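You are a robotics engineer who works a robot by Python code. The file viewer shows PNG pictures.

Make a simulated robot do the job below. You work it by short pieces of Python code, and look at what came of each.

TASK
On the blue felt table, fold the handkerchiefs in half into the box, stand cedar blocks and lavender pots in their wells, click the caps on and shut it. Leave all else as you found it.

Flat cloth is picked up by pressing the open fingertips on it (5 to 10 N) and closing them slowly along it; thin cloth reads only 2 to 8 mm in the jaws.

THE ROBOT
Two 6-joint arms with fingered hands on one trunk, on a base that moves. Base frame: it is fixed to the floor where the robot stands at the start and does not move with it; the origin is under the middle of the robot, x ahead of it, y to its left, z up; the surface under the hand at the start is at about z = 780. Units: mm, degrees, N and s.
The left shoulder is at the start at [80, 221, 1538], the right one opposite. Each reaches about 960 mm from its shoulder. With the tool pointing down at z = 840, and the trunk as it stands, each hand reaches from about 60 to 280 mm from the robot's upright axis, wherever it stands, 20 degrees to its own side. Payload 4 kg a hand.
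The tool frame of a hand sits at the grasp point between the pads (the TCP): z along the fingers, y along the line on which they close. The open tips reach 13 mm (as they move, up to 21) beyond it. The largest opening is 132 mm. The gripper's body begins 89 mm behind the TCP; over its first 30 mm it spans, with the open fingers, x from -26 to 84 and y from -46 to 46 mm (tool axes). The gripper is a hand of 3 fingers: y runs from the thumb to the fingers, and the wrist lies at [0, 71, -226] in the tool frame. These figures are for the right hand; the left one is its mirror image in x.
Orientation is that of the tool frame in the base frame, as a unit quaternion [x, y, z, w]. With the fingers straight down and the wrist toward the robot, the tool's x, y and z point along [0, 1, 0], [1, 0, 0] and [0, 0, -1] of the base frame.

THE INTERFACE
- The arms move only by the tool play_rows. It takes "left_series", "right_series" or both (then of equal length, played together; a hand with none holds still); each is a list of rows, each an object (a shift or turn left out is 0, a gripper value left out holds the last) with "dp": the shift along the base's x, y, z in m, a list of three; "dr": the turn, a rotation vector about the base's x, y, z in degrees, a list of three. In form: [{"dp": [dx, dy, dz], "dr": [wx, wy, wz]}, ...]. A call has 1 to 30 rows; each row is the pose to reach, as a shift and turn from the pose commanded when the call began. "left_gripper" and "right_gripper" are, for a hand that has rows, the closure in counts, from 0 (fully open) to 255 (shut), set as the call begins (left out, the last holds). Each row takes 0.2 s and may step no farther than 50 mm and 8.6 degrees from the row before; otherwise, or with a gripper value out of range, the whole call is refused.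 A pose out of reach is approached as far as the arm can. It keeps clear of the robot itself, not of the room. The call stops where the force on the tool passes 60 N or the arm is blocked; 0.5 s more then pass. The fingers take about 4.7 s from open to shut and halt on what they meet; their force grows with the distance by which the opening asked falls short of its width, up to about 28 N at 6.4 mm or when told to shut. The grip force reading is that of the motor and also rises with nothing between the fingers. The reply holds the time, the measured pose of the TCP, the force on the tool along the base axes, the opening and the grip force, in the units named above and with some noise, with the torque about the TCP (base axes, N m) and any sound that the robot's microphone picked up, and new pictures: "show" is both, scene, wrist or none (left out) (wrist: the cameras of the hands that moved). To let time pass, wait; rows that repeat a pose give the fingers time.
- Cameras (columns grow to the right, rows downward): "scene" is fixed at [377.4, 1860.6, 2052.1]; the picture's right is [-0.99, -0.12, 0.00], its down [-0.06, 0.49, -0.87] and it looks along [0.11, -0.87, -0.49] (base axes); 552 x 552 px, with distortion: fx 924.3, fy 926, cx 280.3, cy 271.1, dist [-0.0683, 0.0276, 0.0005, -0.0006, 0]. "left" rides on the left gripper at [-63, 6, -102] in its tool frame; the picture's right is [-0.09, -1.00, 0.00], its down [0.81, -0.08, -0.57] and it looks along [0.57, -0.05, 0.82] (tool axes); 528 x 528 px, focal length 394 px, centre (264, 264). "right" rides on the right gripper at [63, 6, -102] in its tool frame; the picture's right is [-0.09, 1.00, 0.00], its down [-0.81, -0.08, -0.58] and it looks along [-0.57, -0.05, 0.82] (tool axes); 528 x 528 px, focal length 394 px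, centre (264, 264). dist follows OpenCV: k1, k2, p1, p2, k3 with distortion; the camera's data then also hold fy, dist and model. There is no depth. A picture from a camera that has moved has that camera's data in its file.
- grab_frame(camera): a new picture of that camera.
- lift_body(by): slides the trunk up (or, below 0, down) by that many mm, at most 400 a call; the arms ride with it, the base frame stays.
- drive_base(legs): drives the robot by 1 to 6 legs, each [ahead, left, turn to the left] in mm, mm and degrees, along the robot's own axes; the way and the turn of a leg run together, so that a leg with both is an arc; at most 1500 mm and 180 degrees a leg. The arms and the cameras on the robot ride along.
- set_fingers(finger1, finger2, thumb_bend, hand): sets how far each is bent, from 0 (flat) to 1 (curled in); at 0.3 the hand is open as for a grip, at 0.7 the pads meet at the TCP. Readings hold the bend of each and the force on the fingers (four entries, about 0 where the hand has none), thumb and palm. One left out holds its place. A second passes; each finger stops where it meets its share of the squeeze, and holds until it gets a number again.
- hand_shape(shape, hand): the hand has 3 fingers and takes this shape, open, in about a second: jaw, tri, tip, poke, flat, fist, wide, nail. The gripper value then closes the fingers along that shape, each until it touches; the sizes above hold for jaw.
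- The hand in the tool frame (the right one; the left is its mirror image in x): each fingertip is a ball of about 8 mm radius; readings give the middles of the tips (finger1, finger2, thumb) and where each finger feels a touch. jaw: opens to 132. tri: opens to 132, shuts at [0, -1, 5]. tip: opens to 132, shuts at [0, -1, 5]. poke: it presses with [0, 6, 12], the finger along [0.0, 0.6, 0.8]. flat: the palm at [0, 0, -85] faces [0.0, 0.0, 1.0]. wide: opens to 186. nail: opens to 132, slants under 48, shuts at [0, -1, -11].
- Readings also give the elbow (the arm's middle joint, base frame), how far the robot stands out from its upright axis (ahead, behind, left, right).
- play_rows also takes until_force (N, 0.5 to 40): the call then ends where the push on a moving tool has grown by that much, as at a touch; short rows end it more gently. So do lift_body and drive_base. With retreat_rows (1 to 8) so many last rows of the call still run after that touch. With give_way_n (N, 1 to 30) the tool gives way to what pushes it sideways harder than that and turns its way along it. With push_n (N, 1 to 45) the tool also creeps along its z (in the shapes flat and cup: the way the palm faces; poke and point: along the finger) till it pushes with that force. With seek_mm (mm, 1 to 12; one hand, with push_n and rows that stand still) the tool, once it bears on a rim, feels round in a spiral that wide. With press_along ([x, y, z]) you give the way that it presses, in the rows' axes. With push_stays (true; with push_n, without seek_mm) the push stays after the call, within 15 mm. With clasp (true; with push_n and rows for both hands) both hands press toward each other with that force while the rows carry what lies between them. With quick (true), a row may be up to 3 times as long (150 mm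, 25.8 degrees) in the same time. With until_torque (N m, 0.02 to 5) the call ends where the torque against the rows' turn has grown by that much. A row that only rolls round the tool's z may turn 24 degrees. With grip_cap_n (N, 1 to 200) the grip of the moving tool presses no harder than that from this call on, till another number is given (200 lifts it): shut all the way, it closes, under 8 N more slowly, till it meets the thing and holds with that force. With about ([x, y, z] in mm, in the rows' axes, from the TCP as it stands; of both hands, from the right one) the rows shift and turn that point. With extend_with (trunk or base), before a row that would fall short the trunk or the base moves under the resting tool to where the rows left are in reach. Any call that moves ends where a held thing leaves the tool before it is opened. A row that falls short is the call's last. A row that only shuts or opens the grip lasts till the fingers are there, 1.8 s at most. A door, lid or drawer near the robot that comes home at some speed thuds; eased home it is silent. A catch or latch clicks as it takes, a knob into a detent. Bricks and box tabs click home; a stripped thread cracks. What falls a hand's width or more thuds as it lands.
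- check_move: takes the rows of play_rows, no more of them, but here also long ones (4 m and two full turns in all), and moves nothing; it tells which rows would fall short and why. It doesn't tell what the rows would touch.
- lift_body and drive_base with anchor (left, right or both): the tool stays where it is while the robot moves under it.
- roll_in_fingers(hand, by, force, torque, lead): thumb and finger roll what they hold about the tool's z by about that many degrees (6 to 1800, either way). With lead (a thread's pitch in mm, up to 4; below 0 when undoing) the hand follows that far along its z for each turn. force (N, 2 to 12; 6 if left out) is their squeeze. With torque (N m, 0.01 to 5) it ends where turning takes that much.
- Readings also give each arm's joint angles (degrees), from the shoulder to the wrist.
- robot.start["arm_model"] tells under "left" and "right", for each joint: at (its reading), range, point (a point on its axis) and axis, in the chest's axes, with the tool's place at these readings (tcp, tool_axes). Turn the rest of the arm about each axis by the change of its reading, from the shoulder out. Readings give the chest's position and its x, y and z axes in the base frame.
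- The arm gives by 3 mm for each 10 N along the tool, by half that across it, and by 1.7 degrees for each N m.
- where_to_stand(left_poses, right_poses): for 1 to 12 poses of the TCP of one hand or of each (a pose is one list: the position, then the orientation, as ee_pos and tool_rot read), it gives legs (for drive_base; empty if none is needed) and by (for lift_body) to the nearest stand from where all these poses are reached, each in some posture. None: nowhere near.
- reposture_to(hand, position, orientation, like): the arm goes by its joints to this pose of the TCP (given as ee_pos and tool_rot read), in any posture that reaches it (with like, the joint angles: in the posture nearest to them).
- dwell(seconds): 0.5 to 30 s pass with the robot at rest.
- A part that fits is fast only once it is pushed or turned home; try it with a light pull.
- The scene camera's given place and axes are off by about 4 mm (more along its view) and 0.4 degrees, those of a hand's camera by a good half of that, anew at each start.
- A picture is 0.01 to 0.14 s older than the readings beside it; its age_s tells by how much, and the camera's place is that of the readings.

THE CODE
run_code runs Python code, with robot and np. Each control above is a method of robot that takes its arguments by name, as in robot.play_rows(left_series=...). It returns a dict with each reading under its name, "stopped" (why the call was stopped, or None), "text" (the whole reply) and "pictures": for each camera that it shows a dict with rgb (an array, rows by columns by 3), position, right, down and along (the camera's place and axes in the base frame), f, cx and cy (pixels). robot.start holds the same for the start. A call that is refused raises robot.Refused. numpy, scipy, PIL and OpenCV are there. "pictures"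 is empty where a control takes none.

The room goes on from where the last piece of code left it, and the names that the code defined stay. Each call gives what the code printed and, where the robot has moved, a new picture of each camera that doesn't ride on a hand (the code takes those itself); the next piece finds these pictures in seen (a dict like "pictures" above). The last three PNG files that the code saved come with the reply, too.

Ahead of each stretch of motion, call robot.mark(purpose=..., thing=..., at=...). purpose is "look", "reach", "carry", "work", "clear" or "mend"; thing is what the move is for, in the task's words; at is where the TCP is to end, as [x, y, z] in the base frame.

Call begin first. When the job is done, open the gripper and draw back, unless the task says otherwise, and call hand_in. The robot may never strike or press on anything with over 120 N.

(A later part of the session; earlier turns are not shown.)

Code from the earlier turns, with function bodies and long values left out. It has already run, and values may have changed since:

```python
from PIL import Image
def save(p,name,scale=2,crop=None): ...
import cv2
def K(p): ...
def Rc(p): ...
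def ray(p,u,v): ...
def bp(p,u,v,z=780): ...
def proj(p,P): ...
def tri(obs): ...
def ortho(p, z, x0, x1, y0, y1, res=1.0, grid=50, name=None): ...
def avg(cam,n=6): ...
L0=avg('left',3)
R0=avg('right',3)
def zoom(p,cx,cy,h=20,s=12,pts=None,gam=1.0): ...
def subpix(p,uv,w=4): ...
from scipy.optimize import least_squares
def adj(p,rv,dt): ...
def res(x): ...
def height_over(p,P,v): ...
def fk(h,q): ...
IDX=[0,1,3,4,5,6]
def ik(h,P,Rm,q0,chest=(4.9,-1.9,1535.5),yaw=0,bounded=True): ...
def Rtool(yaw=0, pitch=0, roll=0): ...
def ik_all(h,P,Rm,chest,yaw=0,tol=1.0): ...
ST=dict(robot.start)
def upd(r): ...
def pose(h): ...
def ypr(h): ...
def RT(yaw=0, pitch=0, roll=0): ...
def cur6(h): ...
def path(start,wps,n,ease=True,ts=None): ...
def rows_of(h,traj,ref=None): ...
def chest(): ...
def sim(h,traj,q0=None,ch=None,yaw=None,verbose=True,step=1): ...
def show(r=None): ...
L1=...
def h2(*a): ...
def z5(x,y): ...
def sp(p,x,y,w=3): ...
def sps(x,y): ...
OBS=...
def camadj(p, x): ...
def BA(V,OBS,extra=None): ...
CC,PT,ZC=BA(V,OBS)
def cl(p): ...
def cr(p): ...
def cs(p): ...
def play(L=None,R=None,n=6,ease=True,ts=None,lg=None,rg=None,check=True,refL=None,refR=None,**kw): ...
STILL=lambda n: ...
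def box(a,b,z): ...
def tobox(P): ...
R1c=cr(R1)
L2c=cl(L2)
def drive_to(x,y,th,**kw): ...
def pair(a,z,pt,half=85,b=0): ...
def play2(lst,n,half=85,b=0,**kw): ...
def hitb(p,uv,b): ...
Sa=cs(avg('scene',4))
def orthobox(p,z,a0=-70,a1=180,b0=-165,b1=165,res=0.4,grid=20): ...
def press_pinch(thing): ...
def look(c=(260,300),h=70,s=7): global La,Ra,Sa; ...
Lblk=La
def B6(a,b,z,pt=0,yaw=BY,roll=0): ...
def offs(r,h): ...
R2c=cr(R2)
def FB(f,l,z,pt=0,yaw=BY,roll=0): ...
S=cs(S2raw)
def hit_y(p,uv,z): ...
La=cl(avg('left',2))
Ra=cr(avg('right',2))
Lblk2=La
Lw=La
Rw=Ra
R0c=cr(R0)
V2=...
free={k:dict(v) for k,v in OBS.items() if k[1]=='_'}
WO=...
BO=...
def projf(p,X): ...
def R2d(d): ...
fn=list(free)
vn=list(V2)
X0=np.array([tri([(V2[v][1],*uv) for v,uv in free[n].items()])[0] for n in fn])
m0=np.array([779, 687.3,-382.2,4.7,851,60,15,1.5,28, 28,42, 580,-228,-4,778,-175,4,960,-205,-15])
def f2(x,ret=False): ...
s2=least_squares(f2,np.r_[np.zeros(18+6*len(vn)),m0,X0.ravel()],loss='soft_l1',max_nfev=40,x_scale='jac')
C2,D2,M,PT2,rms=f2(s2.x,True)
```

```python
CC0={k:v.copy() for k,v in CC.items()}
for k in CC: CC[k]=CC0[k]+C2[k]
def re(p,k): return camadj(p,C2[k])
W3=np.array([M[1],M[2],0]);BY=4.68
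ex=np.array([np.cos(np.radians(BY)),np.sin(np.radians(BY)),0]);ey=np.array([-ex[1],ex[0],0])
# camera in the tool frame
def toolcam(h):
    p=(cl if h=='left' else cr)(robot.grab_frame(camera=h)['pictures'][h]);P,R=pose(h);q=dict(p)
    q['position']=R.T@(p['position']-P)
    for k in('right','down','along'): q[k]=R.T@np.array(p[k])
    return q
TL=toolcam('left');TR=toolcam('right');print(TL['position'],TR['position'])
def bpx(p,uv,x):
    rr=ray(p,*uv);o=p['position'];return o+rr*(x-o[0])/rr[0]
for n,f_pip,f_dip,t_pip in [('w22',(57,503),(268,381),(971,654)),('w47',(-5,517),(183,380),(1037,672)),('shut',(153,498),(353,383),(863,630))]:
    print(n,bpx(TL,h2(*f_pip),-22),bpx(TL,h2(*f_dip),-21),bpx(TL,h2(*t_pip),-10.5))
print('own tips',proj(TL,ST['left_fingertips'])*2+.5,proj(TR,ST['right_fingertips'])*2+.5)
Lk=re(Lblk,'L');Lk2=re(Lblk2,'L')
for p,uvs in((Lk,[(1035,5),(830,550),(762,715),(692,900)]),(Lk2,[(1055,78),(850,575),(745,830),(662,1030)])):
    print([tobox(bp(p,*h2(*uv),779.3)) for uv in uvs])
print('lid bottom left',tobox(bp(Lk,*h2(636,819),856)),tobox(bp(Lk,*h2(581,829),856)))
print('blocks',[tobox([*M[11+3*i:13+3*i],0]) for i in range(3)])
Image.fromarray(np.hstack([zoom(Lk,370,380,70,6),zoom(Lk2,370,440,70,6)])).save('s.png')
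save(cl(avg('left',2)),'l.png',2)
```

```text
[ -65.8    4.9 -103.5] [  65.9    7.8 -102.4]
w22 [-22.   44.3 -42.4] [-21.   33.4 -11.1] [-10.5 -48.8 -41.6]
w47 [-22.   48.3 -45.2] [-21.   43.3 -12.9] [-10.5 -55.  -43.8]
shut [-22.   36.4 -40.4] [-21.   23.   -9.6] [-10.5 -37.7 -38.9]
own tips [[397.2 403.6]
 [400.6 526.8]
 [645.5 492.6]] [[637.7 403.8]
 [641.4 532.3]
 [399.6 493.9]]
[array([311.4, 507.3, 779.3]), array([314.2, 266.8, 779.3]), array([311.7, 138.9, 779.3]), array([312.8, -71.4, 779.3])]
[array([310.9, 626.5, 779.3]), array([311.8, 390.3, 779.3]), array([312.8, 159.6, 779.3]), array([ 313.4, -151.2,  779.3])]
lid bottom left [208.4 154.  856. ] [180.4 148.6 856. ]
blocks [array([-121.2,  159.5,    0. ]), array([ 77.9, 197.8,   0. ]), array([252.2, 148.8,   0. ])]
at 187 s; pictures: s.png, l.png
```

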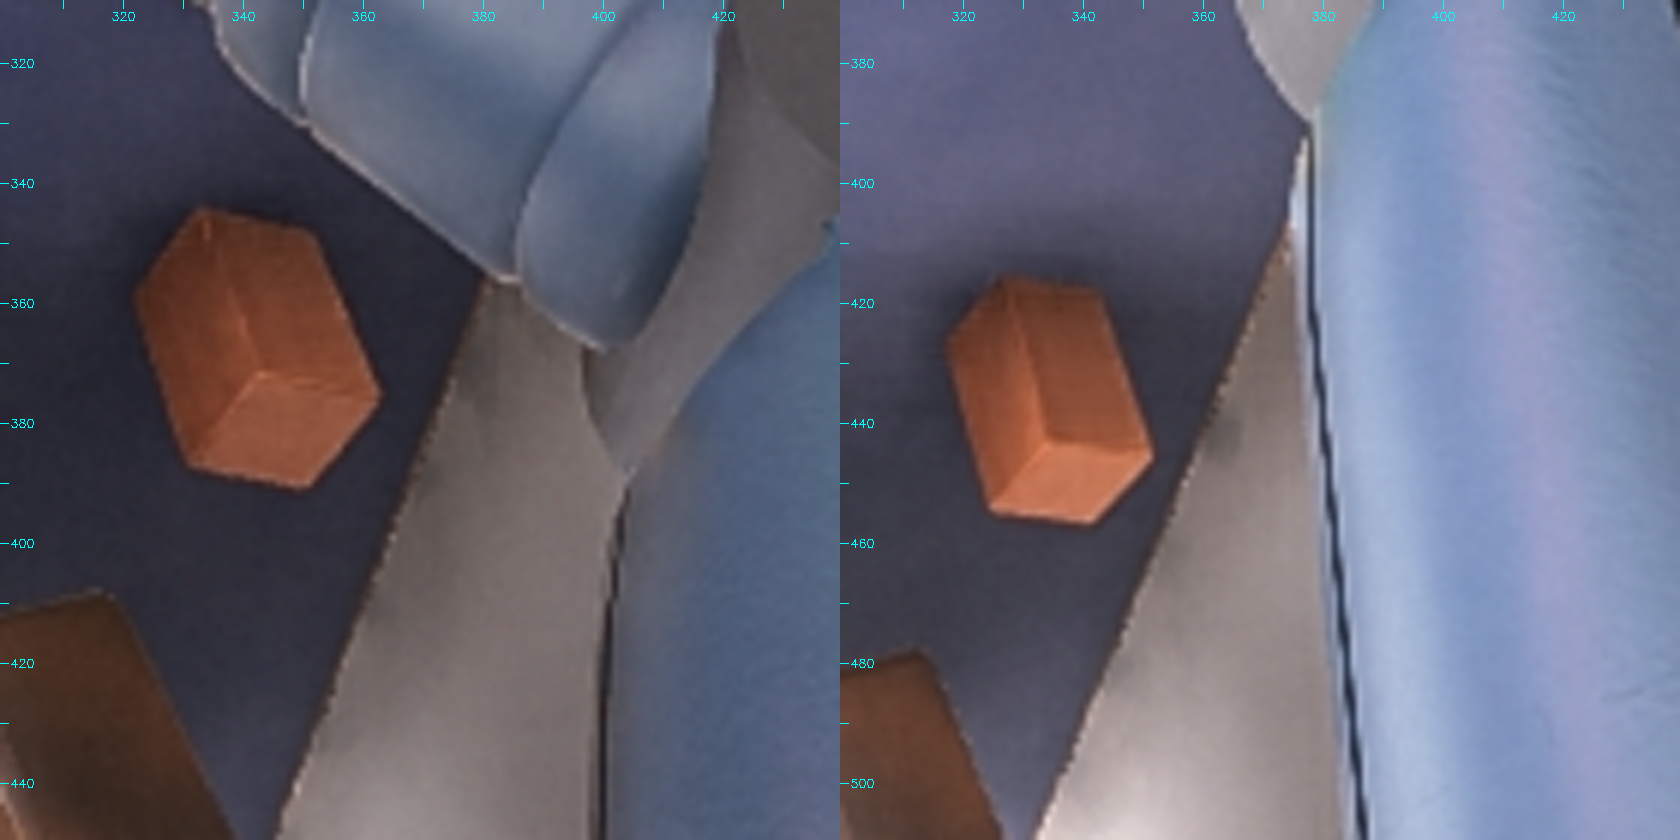

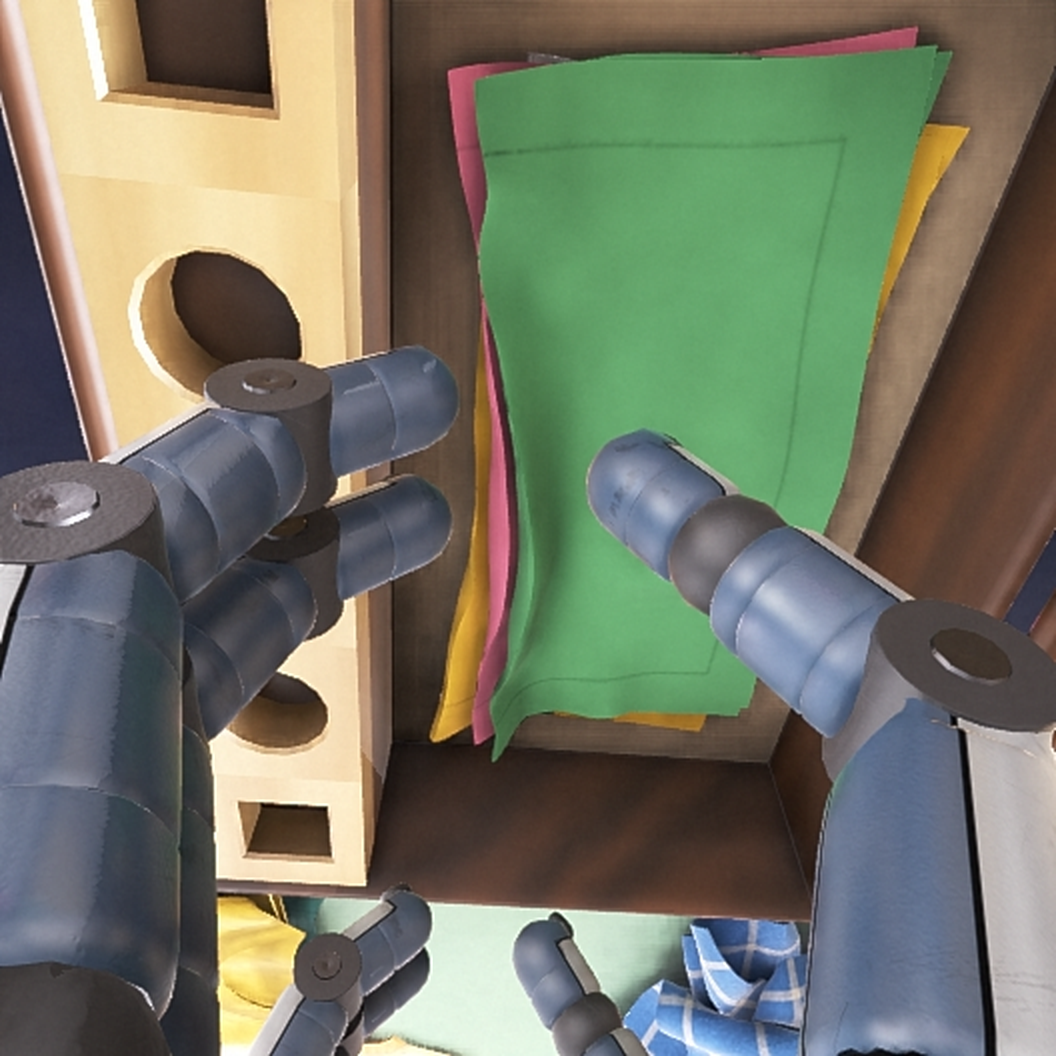

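```python
def hand_pts(w,side='left'):
    t=w/2+8;pts=[]
    def seg(a,b,r0,r1,n=5):
        for s in np.linspace(0,1,n): pts.append(np.r_[np.array(a)*(1-s)+np.array(b)*s,r0*(1-s)+r1*s])
    fp=44.3+(t-19)*0.31;tp=48.8+(t-21)*0.55
    for x in(-12,12):
        seg((x,t,5),(x,t+12,-12),9,9);seg((x,t+12,-12),(x,fp,-44),9,10);seg((x,fp,-44),(x,30,-88),10,11)
    seg((0,-t,4),(0,-tp,-43),9.5,10);seg((0,-tp,-43),(0,-30,-88),10,11)
    for x in(-18,18):
        for y in(-36,36): seg((x,y,-99),(x,y,-128),10,10,3)
    s=-1 if side=='left' else 1
    seg((s*40,6,-104),(s*70,6,-104),15,15,3)
    seg((0,5,-140),(0,71,-226),42,48);seg((-25,71,-226),(25,71,-226),48,48,3)
    return np.array(pts)
def sdbox(P,lo,hi):
    c=(np.array(lo)+hi)/2;h=(np.array(hi)-lo)/2;d=np.abs(P-c)-h
    return np.linalg.norm(np.maximum(d,0),axis=1)+np.minimum(d.max(1),0)
LIDANG=np.degrees(np.arctan2(1090-858,219.4-178.7));HINGE=np.array([177.5,857.])
def clear(t,w,side='left'):
    H=hand_pts(w,side);P=np.array(t[:3])+H[:,:3]@RT(*t[3:]).T
    d=P-W3;B=np.c_[d@ex-29.5,d@ey,P[:,2]];r=H[:,3]
    c,s=np.cos(np.radians(LIDANG)),np.sin(np.radians(LIDANG));da=B[:,0]-HINGE[0];dz=B[:,2]-HINGE[1]
    Lp=np.c_[da*c+dz*s,B[:,1],da*s-dz*c]
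    return dict(wall=round((312-B[:,0]-r).min(),1),box=round((sdbox(B,[-66,-158,770],[177,158,858])-r).min(),1),lid=round((sdbox(Lp,[0,-158,0],[240,158,32])-r).min(),1),table=round((B[:,2]-779.3-r).min(),1))
print(LIDANG)
BL=M[11:].reshape(3,3)
def graspC(yaw,pt,roll,zc=808):
    R=RT(yaw,pt,roll);c=np.array([BL[2,0],BL[2,1],zc]);return tuple(c-R@np.array([0,0,4.5]))+(yaw,pt,roll)
for yaw in(-14.4,-10):
  for pt in(0,8,14,20):
    for roll in(-15,-25,-35,-45):
        g=graspC(yaw,pt,roll);cc=clear(g,40);print(yaw,pt,roll,{k:float(v) for k,v in cc.items()},(np.array(g[:3])+RT(*g[3:])@[0,71,-226]).round())
```

```text
80.04979364642968
-14.4 0 -15 {'wall': -4.0, 'box': 21.8, 'lid': -5.0, 'table': 16.1} [ 901. -135. 1031.]
-14.4 0 -25 {'wall': -7.8, 'box': 26.3, 'lid': 2.1, 'table': 14.2} [ 911.  -98. 1017.]
-14.4 0 -35 {'wall': -13.9, 'box': 28.4, 'lid': 7.9, 'table': 12.4} [919. -65. 997.]
-14.4 0 -45 {'wall': -19.0, 'box': 30.0, 'lid': 13.5, 'table': 10.9} [927. -35. 971.]
-14.4 8 -15 {'wall': 2.6, 'box': 16.5, 'lid': -4.5, 'table': 12.2} [ 872. -127. 1019.]
-14.4 8 -25 {'wall': -0.3, 'box': 22.4, 'lid': 6.1, 'table': 10.3} [ 883.  -91. 1005.]
-14.4 8 -35 {'wall': -3.2, 'box': 26.0, 'lid': 12.5, 'table': 8.6} [895. -58. 985.]
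-14.4 8 -45 {'wall': -8.0, 'box': 27.9, 'lid': 17.8, 'table': 7.1} [906. -29. 960.]
-14.4 14 -15 {'wall': 8.0, 'box': 13.4, 'lid': -3.1, 'table': 9.4} [ 851. -122. 1007.]
-14.4 14 -25 {'wall': 4.8, 'box': 20.0, 'lid': 10.6, 'table': 7.6} [864. -86. 994.]
-14.4 14 -35 {'wall': 1.5, 'box': 24.4, 'lid': 16.6, 'table': 5.9} [877. -54. 974.]
-14.4 14 -45 {'wall': -1.8, 'box': 26.8, 'lid': 21.9, 'table': 4.3} [891. -26. 949.]
-14.4 20 -15 {'wall': 13.9, 'box': 11.1, 'lid': 1.3, 'table': 6.8} [ 832. -117.  993.]
-14.4 20 -25 {'wall': 10.4, 'box': 18.2, 'lid': 14.1, 'table': 4.9} [846. -82. 980.]
-14.4 20 -35 {'wall': 6.7, 'box': 23.3, 'lid': 21.2, 'table': 3.3} [861. -50. 961.]
-14.4 20 -45 {'wall': 2.9, 'box': 26.2, 'lid': 26.4, 'table': 1.8} [877. -22. 937.]
-10 0 -15 {'wall': -4.2, 'box': 20.1, 'lid': -7.9, 'table': 16.1} [ 896. -139. 1031.]
-10 0 -25 {'wall': -6.2, 'box': 24.2, 'lid': -1.2, 'table': 14.2} [ 902. -102. 1017.]
-10 0 -35 {'wall': -8.0, 'box': 27.0, 'lid': 5.2, 'table': 12.4} [908. -68. 997.]
-10 0 -45 {'wall': -12.0, 'box': 28.5, 'lid': 10.9, 'table': 10.9} [914. -38. 971.]
-10 8 -15 {'wall': 2.4, 'box': 14.2, 'lid': -6.6, 'table': 12.2} [ 866. -134. 1019.]
-10 8 -25 {'wall': 0.1, 'box': 19.3, 'lid': 3.5, 'table': 10.3} [ 874.  -97. 1005.]
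-10 8 -35 {'wall': -2.3, 'box': 23.7, 'lid': 9.7, 'table': 8.6} [883. -63. 985.]
-10 8 -45 {'wall': -4.6, 'box': 26.3, 'lid': 15.4, 'table': 7.1} [892. -34. 960.]
-10 14 -15 {'wall': 8.0, 'box': 10.5, 'lid': -5.3, 'table': 9.4} [ 845. -130. 1007.]
-10 14 -25 {'wall': 5.4, 'box': 16.4, 'lid': 7.2, 'table': 7.6} [855. -94. 994.]
-10 14 -35 {'wall': 2.6, 'box': 21.6, 'lid': 14.0, 'table': 5.9} [865. -60. 974.]
-10 14 -45 {'wall': -0.2, 'box': 24.8, 'lid': 19.8, 'table': 4.3} [877. -31. 949.]
-10 20 -15 {'wall': 14.0, 'box': 7.6, 'lid': -1.8, 'table': 6.8} [ 825. -127.  993.]
-10 20 -25 {'wall': 11.1, 'box': 14.2, 'lid': 10.2, 'table': 4.9} [836. -90. 980.]
-10 20 -35 {'wall': 7.9, 'box': 20.0, 'lid': 19.0, 'table': 3.3} [849. -57. 961.]
-10 20 -45 {'wall': 4.6, 'box': 23.7, 'lid': 24.6, 'table': 1.8} [863. -29. 937.]
at 187 s; pictures: none, as the robot has not moved
```

```python
for pt,roll in((14,-25),(16,-25),(16,-30),(18,-30),(16,-35)):
    print(pt,roll,{k:float(v) for k,v in clear(graspC(-14.4,pt,roll),40,'right').items()})
g=graspC(-14.4,15,-26)
def ikb(h,t,b,dz=0,q0=None):
    q,e=ik(h,t[:3],RT(*t[3:]),[-10,35,0,60,-10,-60,-160] if q0 is None else q0,np.array([b[0]+3,b[1],1296+dz]),b[2]);return np.round(q[IDX]).astype(int).tolist(),round(e,1)
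for h,bs in(('left',[(130,-300,0),(130,-200,0),(130,-100,0),(130,-50,0),(130,-200,-15),(130,-100,-15),(110,-100,-25),(130,0,-15)]),('right',[(130,-100,5),(130,-200,15),(130,-130,20),(110,-100,20),(110,-200,30),(130,0,5)])):
    for b in bs: print(h,b,ikb(h,g,b),ikb(h,g,b,-100))
```

```text
14 -25 {'wall': 4.8, 'box': 20.0, 'lid': -26.1, 'table': 7.6}
16 -25 {'wall': 6.6, 'box': 19.4, 'lid': -27.4, 'table': 6.7}
16 -30 {'wall': 4.9, 'box': 22.0, 'lid': -16.7, 'table': 5.8}
18 -30 {'wall': 6.8, 'box': 21.5, 'lid': -15.4, 'table': 4.9}
16 -35 {'wall': 3.2, 'box': 24.0, 'lid': -6.1, 'table': 5.0}
left (130, -300, 0) ([-7, 42, 49, 14, -36, -172], np.float64(70.2)) ([-5, 44, 62, 19, -51, -172], np.float64(58.1))
left (130, -200, 0) ([-14, 47, 39, 14, -30, -172], np.float64(50.4)) ([-12, 47, 54, 18, -45, -172], np.float64(37.6))
left (130, -100, 0) ([-21, 55, 23, 15, -18, -172], np.float64(39.5)) ([-19, 55, 38, 17, -36, -172], np.float64(22.1))
left (130, -50, 0) ([-24, 58, 17, 16, -13, -172], np.float64(43.4)) ([-23, 61, 25, 17, -28, -172], np.float64(18.9))
left (130, -200, -15) ([3, 34, 61, 16, -41, -172], np.float64(45.9)) ([5, 37, 72, 20, -55, -172], np.float64(33.1))
left (130, -100, -15) ([-4, 41, 49, 16, -33, -172], np.float64(26.1)) ([-3, 42, 63, 19, -48, -172], np.float64(13.0))
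left (110, -100, -25) ([8, 36, 57, 17, -37, -172], np.float64(28.5)) ([9, 38, 69, 19, -51, -172], np.float64(15.5))
left (130, 0, -15) ([-11, 53, 25, 17, -19, -172], np.float64(15.6)) ([-10, 51, 45, 18, -38, -171], np.float64(0.0))
right (130, -100, 5) ([-14, 59, 12, -66, -50, -117], np.float64(14.7)) ([-15, 56, 35, -55, -63, -138], np.float64(0.0))
right (130, -200, 15) ([-12, 59, 12, -66, -56, -114], np.float64(14.3)) ([-12, 56, 35, -57, -69, -134], np.float64(0.0))
right (130, -130, 20) ([-1, 44, 41, -58, -61, -132], np.float64(0.0)) ([-1, 43, 60, -51, -71, -148], np.float64(0.0))
right (110, -100, 20) ([2, 47, 36, -59, -57, -131], np.float64(0.0)) ([2, 45, 56, -51, -67, -148], np.float64(0.0))
right (110, -200, 30) ([5, 47, 36, -60, -63, -127], np.float64(0.0)) ([5, 45, 56, -53, -73, -144], np.float64(0.0))
right (130, 0, 5) ([-7, 53, 24, -61, -48, -129], np.float64(0.0)) ([-7, 48, 51, -48, -61, -151], np.float64(0.0))
at 187 s; pictures: none, as the robot has not moved
```

```python
def base_ext(b):
    # farthest x past the table's front edge, and gap to the grey table's leg
    cs_=np.array([[190,150],[190,-150],[-190,150],[-190,-150]])@R2d(b[2]).T+b[:2]
    a=np.array([tobox([*c,0])[0] for c in cs_]).max()+100
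    l=R2d(b[2]).T@(np.array([75,366])-b[:2]);d=np.linalg.norm(np.maximum(np.abs(l)-[190,150],0))-100
    return round(a-tobox([412,0,0])[0]),round(d)
for yaw,pt,roll in((-14.4,15,-25),(-11,16,-25)):
  g=graspC(yaw,pt,roll);print(yaw,{k:float(v) for k,v in clear(g,40).items()})
  for b in [(100,0,-15),(100,30,-15),(90,0,-25),(90,30,-25),(80,0,-35),(80,30,-35),(120,0,-25),(110,-30,-35),(80,20,-45)]:
    print(b,base_ext(np.array(b,float)),[ikb('left',g,b,dz) for dz in(0,-60,-120)])
```

```text
-14.4 {'wall': 5.7, 'box': 19.7, 'lid': 11.2, 'table': 7.1}
(100, 0, -15) (18, 97) [([-11, 58, 16, 16, -13, -172], np.float64(30.4)), ([-10, 60, 22, 16, -23, -172], np.float64(14.0)), ([-9, 59, 32, 17, -34, -172], np.float64(3.6))]
(100, 30, -15) (21, 68) [([-13, 59, 14, 16, -10, -172], np.float64(38.2)), ([-12, 63, 15, 17, -18, -172], np.float64(19.0)), ([-12, 66, 19, 17, -26, -172], np.float64(4.7))]
(90, 0, -25) (18, 75) [([1, 51, 29, 16, -22, -172], np.float64(17.2)), ([1, 50, 41, 17, -33, -172], np.float64(7.4)), ([2, 51, 49, 17, -43, -172], np.float64(0.0))]
(90, 30, -25) (21, 48) [([-2, 56, 20, 16, -16, -172], np.float64(18.0)), ([-1, 55, 32, 17, -28, -172], np.float64(4.9)), ([0, 54, 43, 15, -39, -170], np.float64(0.0))]
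(80, 0, -35) (11, 49) [([13, 43, 44, 16, -30, -172], np.float64(15.6)), ([13, 43, 54, 17, -40, -172], np.float64(7.5)), ([14, 45, 61, 18, -48, -172], np.float64(0.1))]
(80, 30, -35) (14, 23) [([10, 47, 37, 16, -26, -172], np.float64(11.9)), ([11, 46, 48, 17, -37, -172], np.float64(3.1)), ([12, 47, 56, 16, -46, -170], np.float64(0.0))]
(120, 0, -25) (48, 63) [([0, 44, 42, 17, -29, -172], np.float64(8.3)), ([1, 43, 53, 17, -39, -172], np.float64(0.0)), ([1, 44, 61, 15, -47, -168], np.float64(0.0))]
(110, -30, -35) (39, 68) [([14, 34, 60, 16, -37, -172], np.float64(14.4)), ([15, 35, 68, 18, -46, -172], np.float64(6.9)), ([16, 38, 74, 18, -54, -172], np.float64(0.0))]
(80, 20, -45) (8, 8) [([23, 37, 55, 16, -35, -172], np.float64(13.4)), ([24, 38, 63, 17, -44, -172], np.float64(5.7)), ([25, 40, 69, 18, -52, -171], np.float64(0.0))]
-11 {'wall': 7.1, 'box': 16.5, 'lid': 9.4, 'table': 6.7}
(100, 0, -15) (18, 97) [([-11, 58, 14, 17, -11, -172], np.float64(23.3)), ([-10, 61, 19, 17, -20, -172], np.float64(4.4)), ([-10, 58, 36, 13, -33, -167], np.float64(0.0))]
(100, 30, -15) (21, 68) [([-13, 59, 12, 17, -8, -172], np.float64(33.3)), ([-12, 64, 12, 16, -14, -170], np.float64(13.2)), ([-12, 65, 21, 11, -26, -165], np.float64(0.0))]
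(90, 0, -25) (18, 75) [([1, 51, 28, 17, -20, -172], np.float64(7.1)), ([1, 49, 43, 15, -32, -170], np.float64(0.0)), ([1, 49, 53, 12, -42, -166], np.float64(0.0))]
(90, 30, -25) (21, 48) [([-2, 57, 16, 17, -13, -172], np.float64(9.5)), ([-1, 53, 34, 13, -28, -167], np.float64(0.0)), ([-1, 52, 47, 9, -39, -163], np.float64(0.0))]
(80, 0, -35) (11, 49) [([13, 42, 45, 17, -28, -172], np.float64(5.3)), ([13, 42, 56, 16, -38, -170], np.float64(0.0)), ([13, 43, 63, 13, -47, -167], np.float64(0.0))]
(80, 30, -35) (14, 23) [([11, 46, 37, 17, -24, -172], np.float64(1.6)), ([11, 44, 51, 13, -36, -167], np.float64(0.0)), ([11, 45, 59, 11, -45, -164], np.float64(0.0))]
(120, 0, -25) (48, 63) [([0, 43, 43, 16, -27, -170], np.float64(0.0)), ([0, 42, 55, 11, -38, -165], np.float64(0.0)), ([0, 43, 63, 10, -46, -163], np.float64(0.0))]
(110, -30, -35) (39, 68) [([15, 33, 60, 17, -35, -172], np.float64(4.2)), ([15, 34, 69, 16, -44, -170], np.float64(0.0)), ([15, 36, 76, 14, -53, -167], np.float64(0.0))]
(80, 20, -45) (8, 8) [([24, 36, 55, 17, -33, -172], np.float64(3.1)), ([24, 37, 65, 15, -42, -169], np.float64(0.0)), ([24, 38, 72, 13, -51, -166], np.float64(0.0))]
at 187 s; pictures: none, as the robot has not moved
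```

```python
def circ(c,r,z,n=40):
    t=np.linspace(0,2*np.pi,n);return np.c_[c[0]+r*np.cos(t),c[1]+r*np.sin(t),np.full(n,z)]
def overlay(p,curves,cx,cy,h,s,gam=0.8):
    im=zoom(p,cx,cy,h,s,gam=gam);x0=int(cx-h);y0=int(cy-h)
    for c in curves:
        uv=proj(p,c);pts=((uv-[x0,y0]+.5)*s*16).round().astype(np.int32)
        cv2.polylines(im,[pts],False,(0,255,0),1,cv2.LINE_AA,4)
    return im
R0r=re(R0c,'R');R1r=re(R1c,'R');L2r=re(L2c,'L');Lwr=re(Lw,'L');Rwr=re(Rw,'R')
def potc(c): return [circ(c,16,779.3),circ(c,16,809.5),circ(c,13,818)]
def capc(c): return [circ(c,16,779.3),circ(c,16,790.3)]
def well(i): return box(-29.5,60*i,0)
a=np.hstack([overlay(R0r,potc(PT2['pot1']),375,126,50,6),overlay(R1r,potc(PT2['pot2']),257,104,30,10),overlay(L2r,potc(PT2['pot2']),238,384,20,15,0.6)])
b=np.hstack([overlay(R0r,capc(PT2['cap1']),325,224,30,10,0.6),overlay(Lwr,[circ(well(1),17,853.4),circ(well(1),18.6,855)],105,160,50,6),overlay(Rwr,[circ(well(1),17,853.4),circ(well(1),18.6,855)],385,380,30,10)])
Image.fromarray(np.vstack([a,b])).save('s.png')
```

```text
at 187 s; pictures: s.png
```

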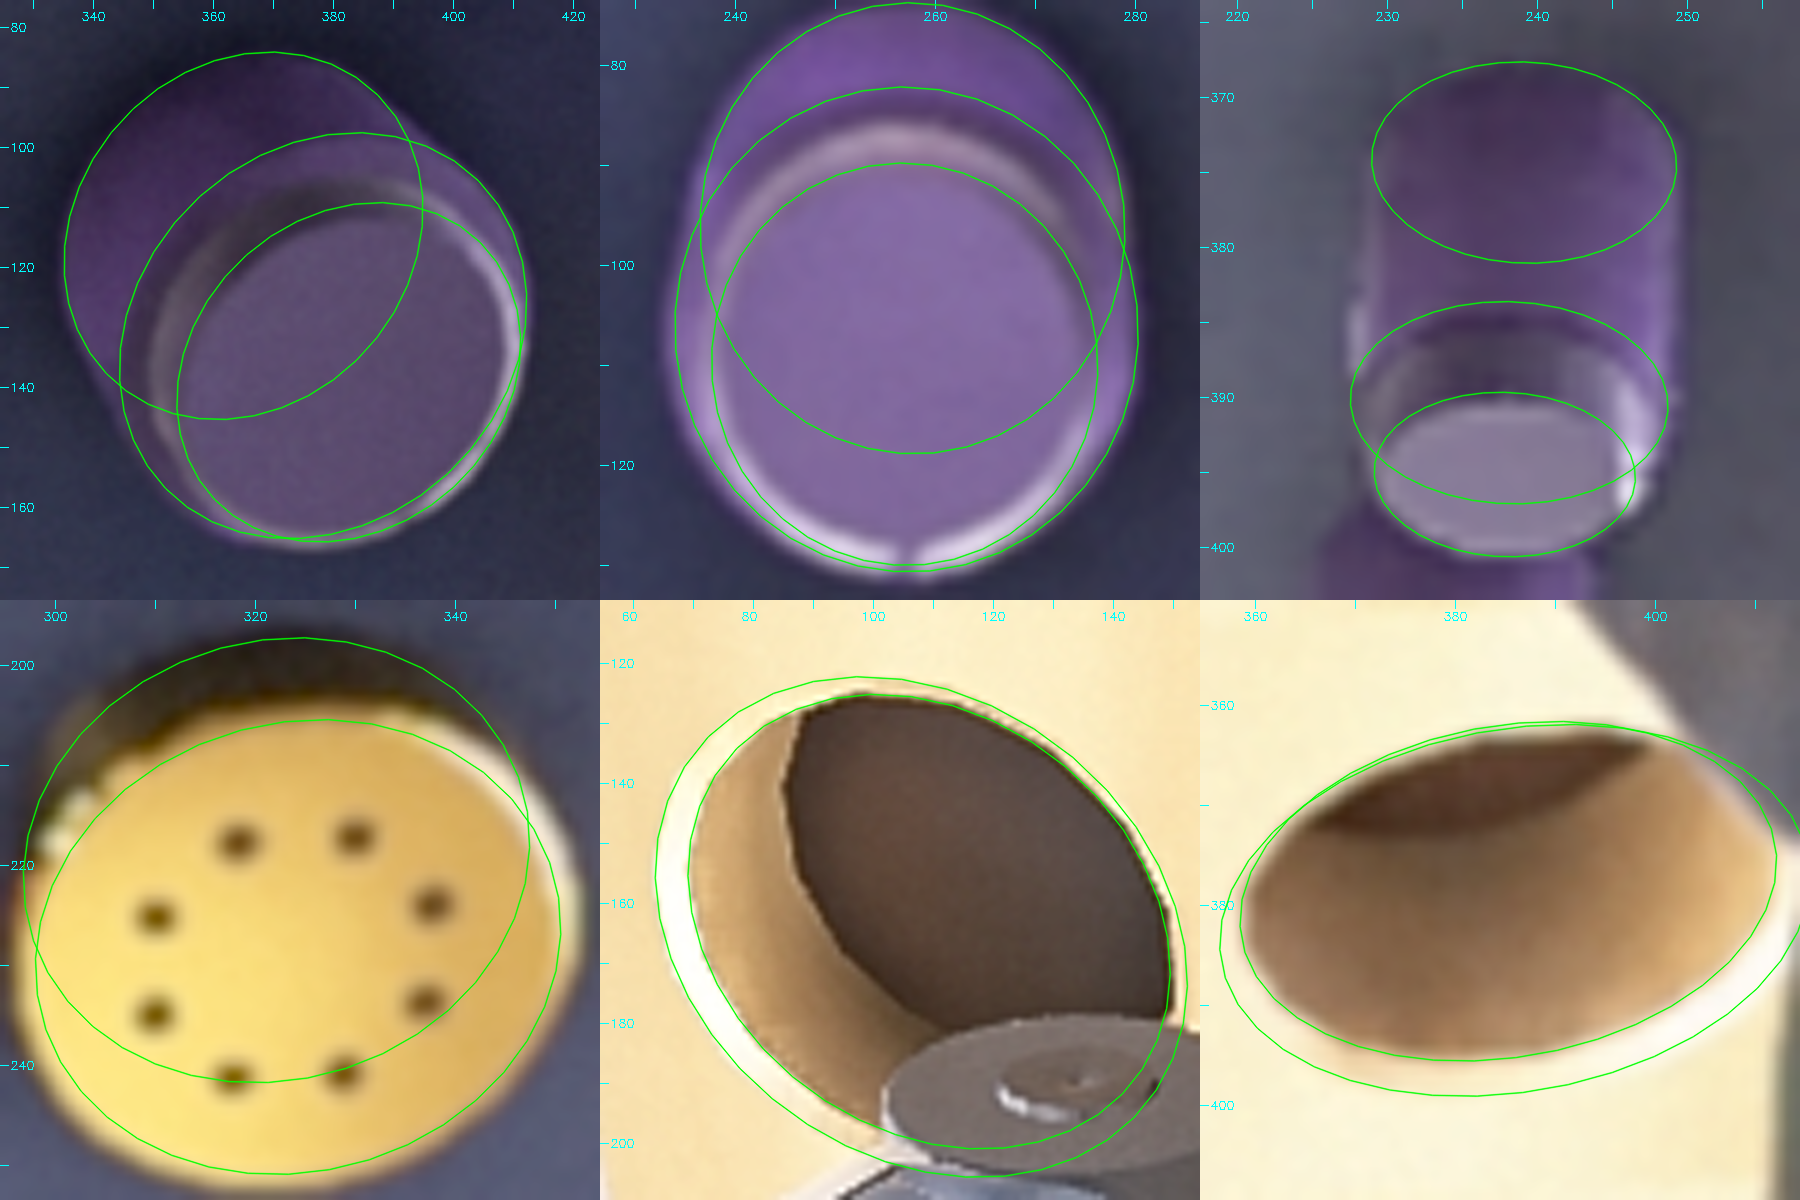

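```python
A=BL[0];P1=PT2['pot1'];P2=PT2['pot2']
tl=path(cur6('left'),[(650,-255,905,50,0,0),(A[0],A[1],862,88.3,0,0)],14);tr=path(cur6('right'),[(620,-460,900,4.7,0,0),(P1[0],P1[1],858,4.7,0,0)],14)
sim('left',np.vstack([tl[::3],tl[-1],[A[0],A[1],817,88.3,0,0]]));sim('right',np.vstack([tr[::4],tr[-1],[P1[0],P1[1],808,4.7,0,0]]))
robot.mark(purpose='reach',thing='cedar block and lavender pot',at=[float(A[0]),float(A[1]),817])
r=play([(650,-255,905,50,0,0),(A[0],A[1],862,88.3,0,0)],[(620,-460,900,4.7,0,0),(P1[0],P1[1],858,4.7,0,0)],14,lg=168,rg=160);show(r)
La=cl(avg('left',2));Ra=cr(avg('right',3))
def blockc(c,yaw,z0,w=27.9,h=41.3):
    q=np.array([[-1,-1],[1,-1],[1,1],[-1,1],[-1,-1]])*w/2@R2d(yaw).T+np.array(c[:2])
    return [np.c_[q,np.full(5,z0)],np.c_[q,np.full(5,z0+h)]]
def potc(c,z0=779.3): return [circ(c,16.2,z0),circ(c,16.2,z0+30.2),circ(c,13,z0+38.7)]
def ov2(cl_,cr_,name='s.png',h=130,s=3):
    Image.fromarray(np.hstack([overlay(La,cl_,264,230,h,s),overlay(Ra,cr_,264,230,h,s)])).save(name)
ov2(blockc(A,A[2],779.3),potc(P1))
```

```text
left
[[ 737 -307  915    9    0    0  -17   31   90  -13  -83 -163    0]
 [ 700 -282  912   25    0    0  -17   26   97  -23  -90 -150    0]
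 [ 657 -258  906   47    0    0  -17   22  103  -34 -100 -136    0]
 [ 617 -241  891   68    0    0  -17   19  106  -42 -110 -121    0]
 [ 589 -232  868   84    0    0  -17   15  107  -46 -115 -108    8]
 [ 582 -230  862   88    0    0  -16   13  107  -46 -115 -104   15]
 [ 582 -230  817   88    0    0  -17   13  101  -44 -114  -99    0]]
right
[[ 748 -464  915    5    0    0  -15   30   93  -10  -83 -167    0]
 [ 685 -462  910    5    0    0  -18   22  105  -12  -88 -165    0]
 [ 614 -460  898    5    0    0  -22   12  117  -14  -91 -162    0]
 [ 563 -458  865    5    0    0  -26    4  121  -17  -88 -158    0]
 [ 554 -458  858    5    0    0  -27    2  122  -17  -88 -157    0]
 [ 554 -458  808    5    0    0  -27   -1  116  -17  -79 -155    0]]
left hand would fall short: row 13, 14 (row 13: joint 5 at its end (1 is at the shoulder); short by 5.0 mm and 3.0 degrees; the last pose is in reach with the trunk moved by 50.0 mm; with extend_with the robot looks for a place from which the rows are in reach)
left fingertips at the last pose, as now bent (base frame): [[569.0, -249.0, 857.0], [593.0, -249.0, 857.0], [583.0, -210.0, 858.0]]
right fingertips at the last pose, as now bent (base frame): [[536.0, -472.0, 853.0], [534.0, -448.0, 853.0], [574.0, -456.0, 853.0]]
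Traceback (most recent call last):
  File "code63", line 6, in <module>
    r=play([(650,-255,905,50,0,0),(A[0],A[1],862,88.3,0,0)],[(620,-460,900,4.7,0,0),(P1[0],P1[1],858,4.7,0,0)],14,lg=168,rg=160);show(r)
  File "code13", line 12, in play
    if 'short' in c: print(c);raise Exception('out of reach')
                              ^^^^^^^^^^^^^^^^^^^^^^^^^^^^^^^
Exception: out of reach
at 187 s; pictures: scene
```

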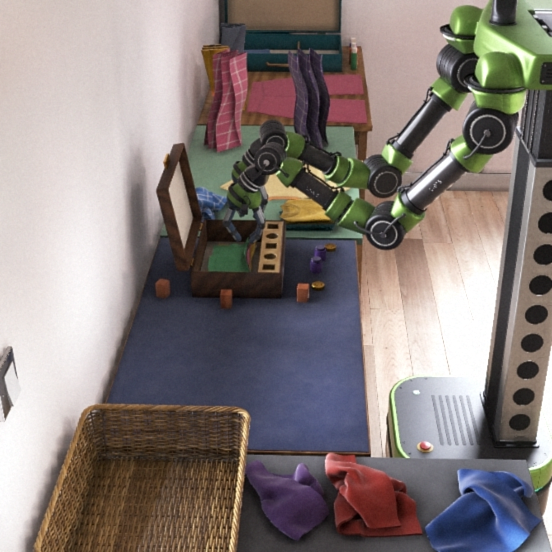

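```python
import inspect
print(ST.keys())
look()
```

```text
dict_keys(['stopped', 'text', 'time_s', 'left_ee_pos', 'left_tool_rot', 'left_ft_force', 'left_ft_torque', 'left_gripper_width', 'left_gripper_force', 'left_shape', 'left_bend', 'left_finger forces', 'left_fingertips', 'left_joint angles', 'left_elbow', 'right_ee_pos', 'right_tool_rot', 'right_ft_force', 'right_ft_torque', 'right_gripper_width', 'right_gripper_force', 'right_shape', 'right_bend', 'right_finger forces', 'right_fingertips', 'right_joint angles', 'right_elbow', 'trunk travel left (down, up)', 'robot x, y, heading', 'stands out', 'chest position', 'chest axes', 'pictures', 'arm_model', "left joints allow a turn about the tool's z of", "right joints allow a turn about the tool's z of", 'left_mean force', 'right_mean force', 'right_touch', 'stops so far', 'stopped in leg 1', 'left_touch'])
at 187 s; pictures: l.png, r.png, s.png
```

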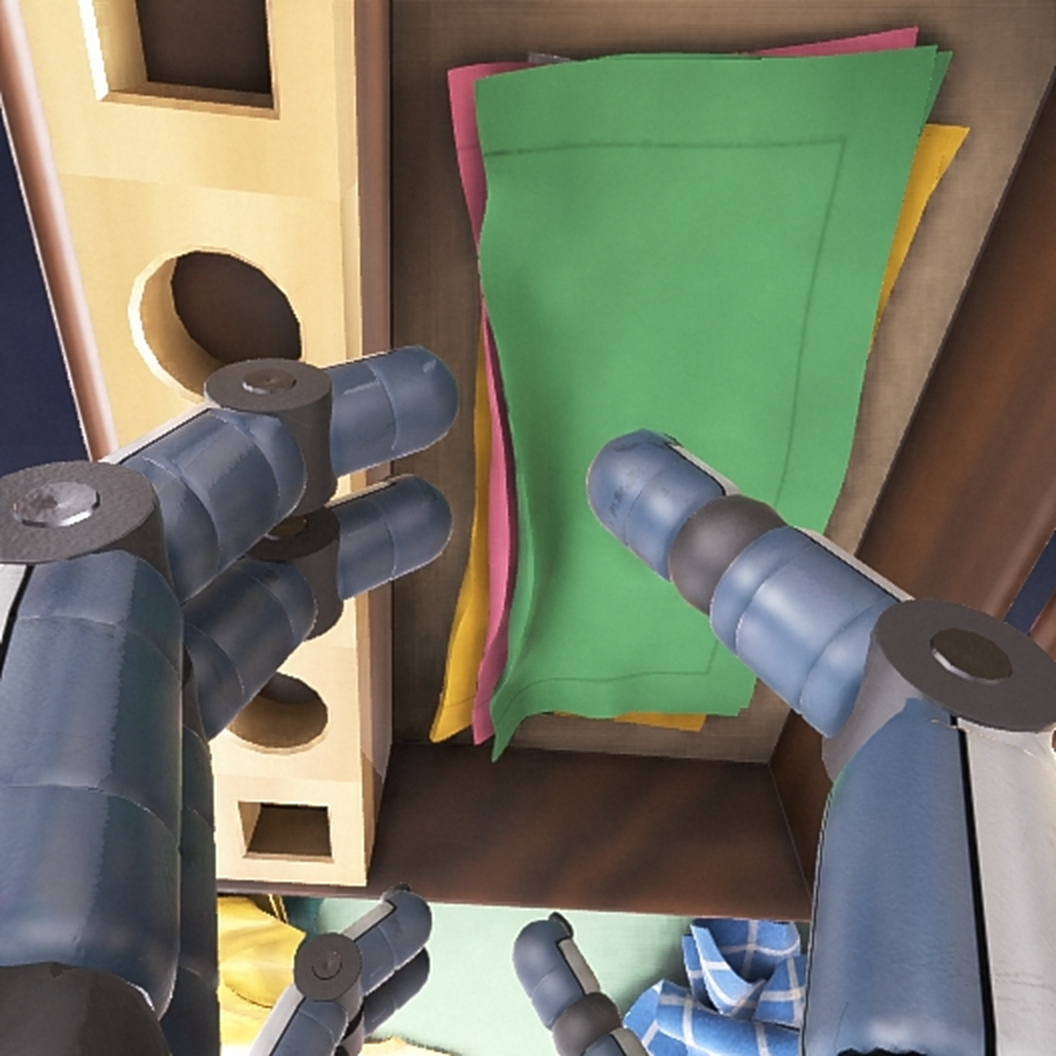

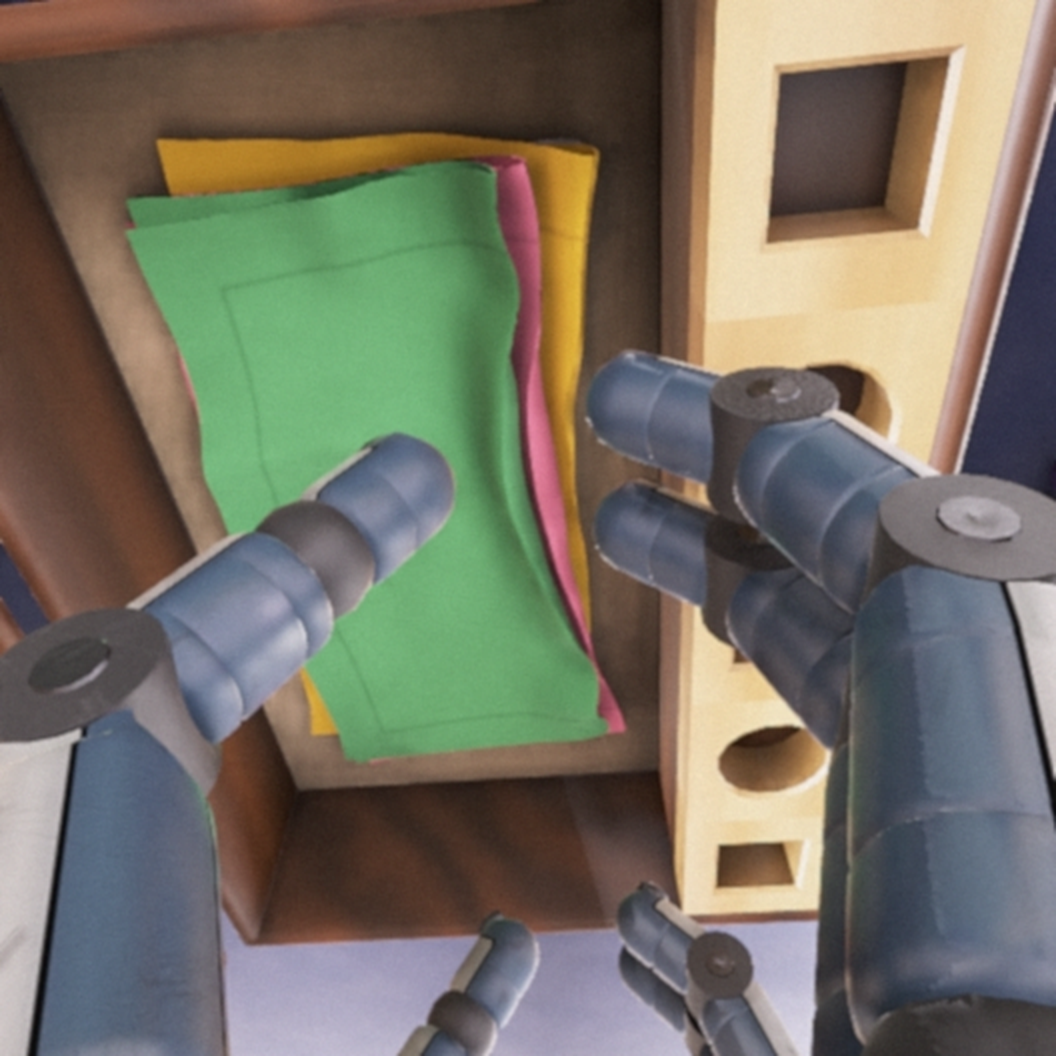

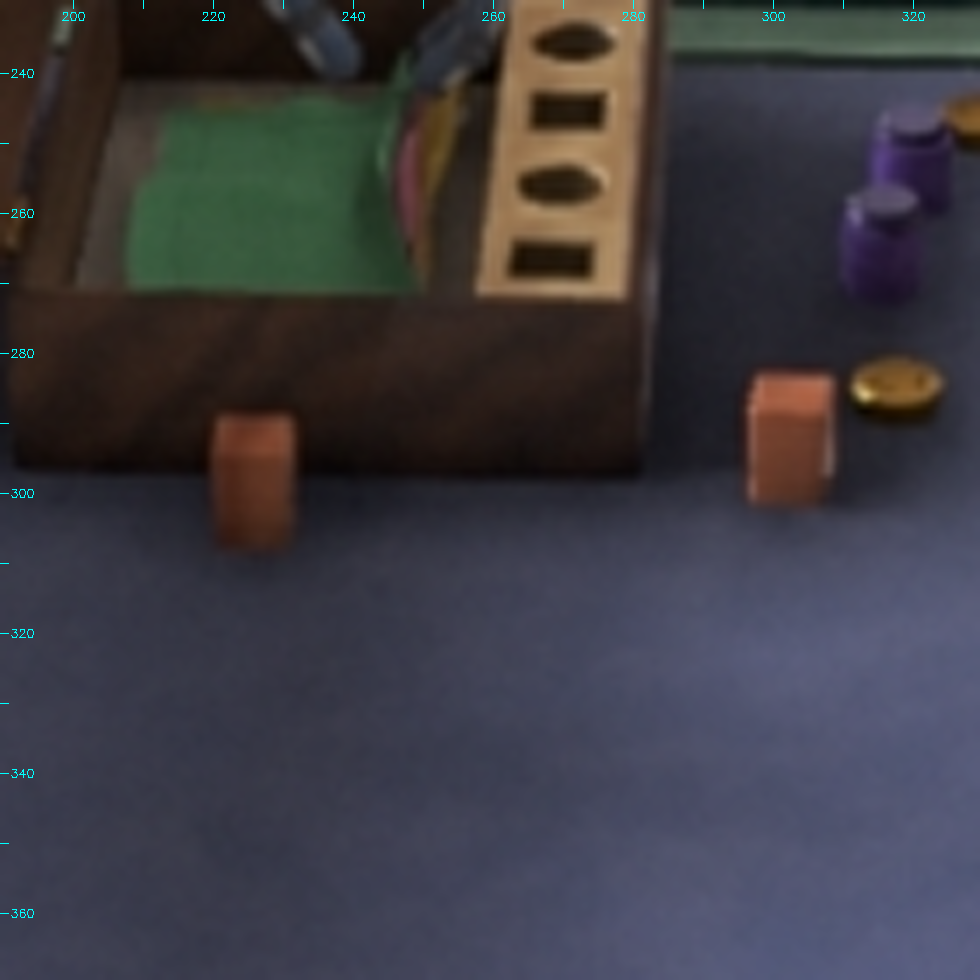

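```python
Image.fromarray(zoom(Sa,276,276,276,2)).save('s2.png')
Image.fromarray(zoom(Sa,230,240,120,4,gam=0.7)).save('s3.png')
print(ST['text'])
print(A,P1,P2,[well(i) for i in range(-2,3)])
```

```text
time_s: 187.0
left_ee_pos: [746.4, -313.5, 914.7]
left_tool_rot: [0.736, -0.677, -0.003, -0.001]
left_ft_force: [-0.3, 0.2, 0.2]
left_ft_torque: [-0.02, -0.05, -0.02]
left_gripper_width: 22.7
left_gripper_force: 0.1
left_shape: jaw
left_bend: [0.64, 0.64, 0.63]
left_finger forces: [0.0, 0.0, 0.0, 0.0, 0.1, 0.0]
left_fingertips: [[-11.4, 19.2, 4.7], [11.6, 18.7, 5.1], [0.6, -20.9, 4.3]]
left_joint angles: [-16.7, 31.7, 0.0, 89.2, -10.6, -82.2, -166.3]
left_elbow: [366.0, -260.0, 999.0]
right_ee_pos: [759.3, -463.9, 914.6]
right_tool_rot: [0.736, -0.678, -0.002, -0.002]
right_ft_force: [-0.2, 0.3, -0.5]
right_ft_torque: [-0.04, -0.05, -0.01]
right_gripper_width: 20.5
right_gripper_force: 0.0
right_shape: jaw
right_bend: [0.63, 0.63, 0.64]
right_finger forces: [0.0, 0.0, 0.0, 0.0, 0.0, 0.1]
right_fingertips: [[11.5, 18.9, 5.2], [-12.4, 19.2, 5.2], [-0.6, -19.6, 4.4]]
right_joint angles: [-14.6, 30.7, 0.0, 91.1, -9.7, -82.6, -166.7]
right_elbow: [393.0, -578.0, 995.0]
left joints allow a turn about the tool's z of: [0.0, -80.0]
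right joints allow a turn about the tool's z of: [80.0, 0.0]
trunk travel left (down, up): [-551.0, 289.0]
robot x, y, heading: [83.6, -443.3, 5.4]
stands out: [740.0, 290.0, 310.0, 310.0]
chest position: [86.5, -442.5, 1298.0]
chest axes: [[0.9954, 0.0954, -0.0034], [-0.0954, 0.9954, 0.0], [0.0034, 0.0003, 1.0]]
stops so far: 1
[ 582.2 -230.1   -1.7] [ 554.4 -457.6  818. ] [ 560.3 -387.9  818. ] [array([ 696.4, -501.2,    0. ]), array([ 691.5, -441.4,    0. ]), array([ 686.6, -381.6,    0. ]), array([ 681.8, -321.8,    0. ]), array([ 676.9, -262. ,    0. ])]
at 187 s; pictures: s2.png, s3.png
```

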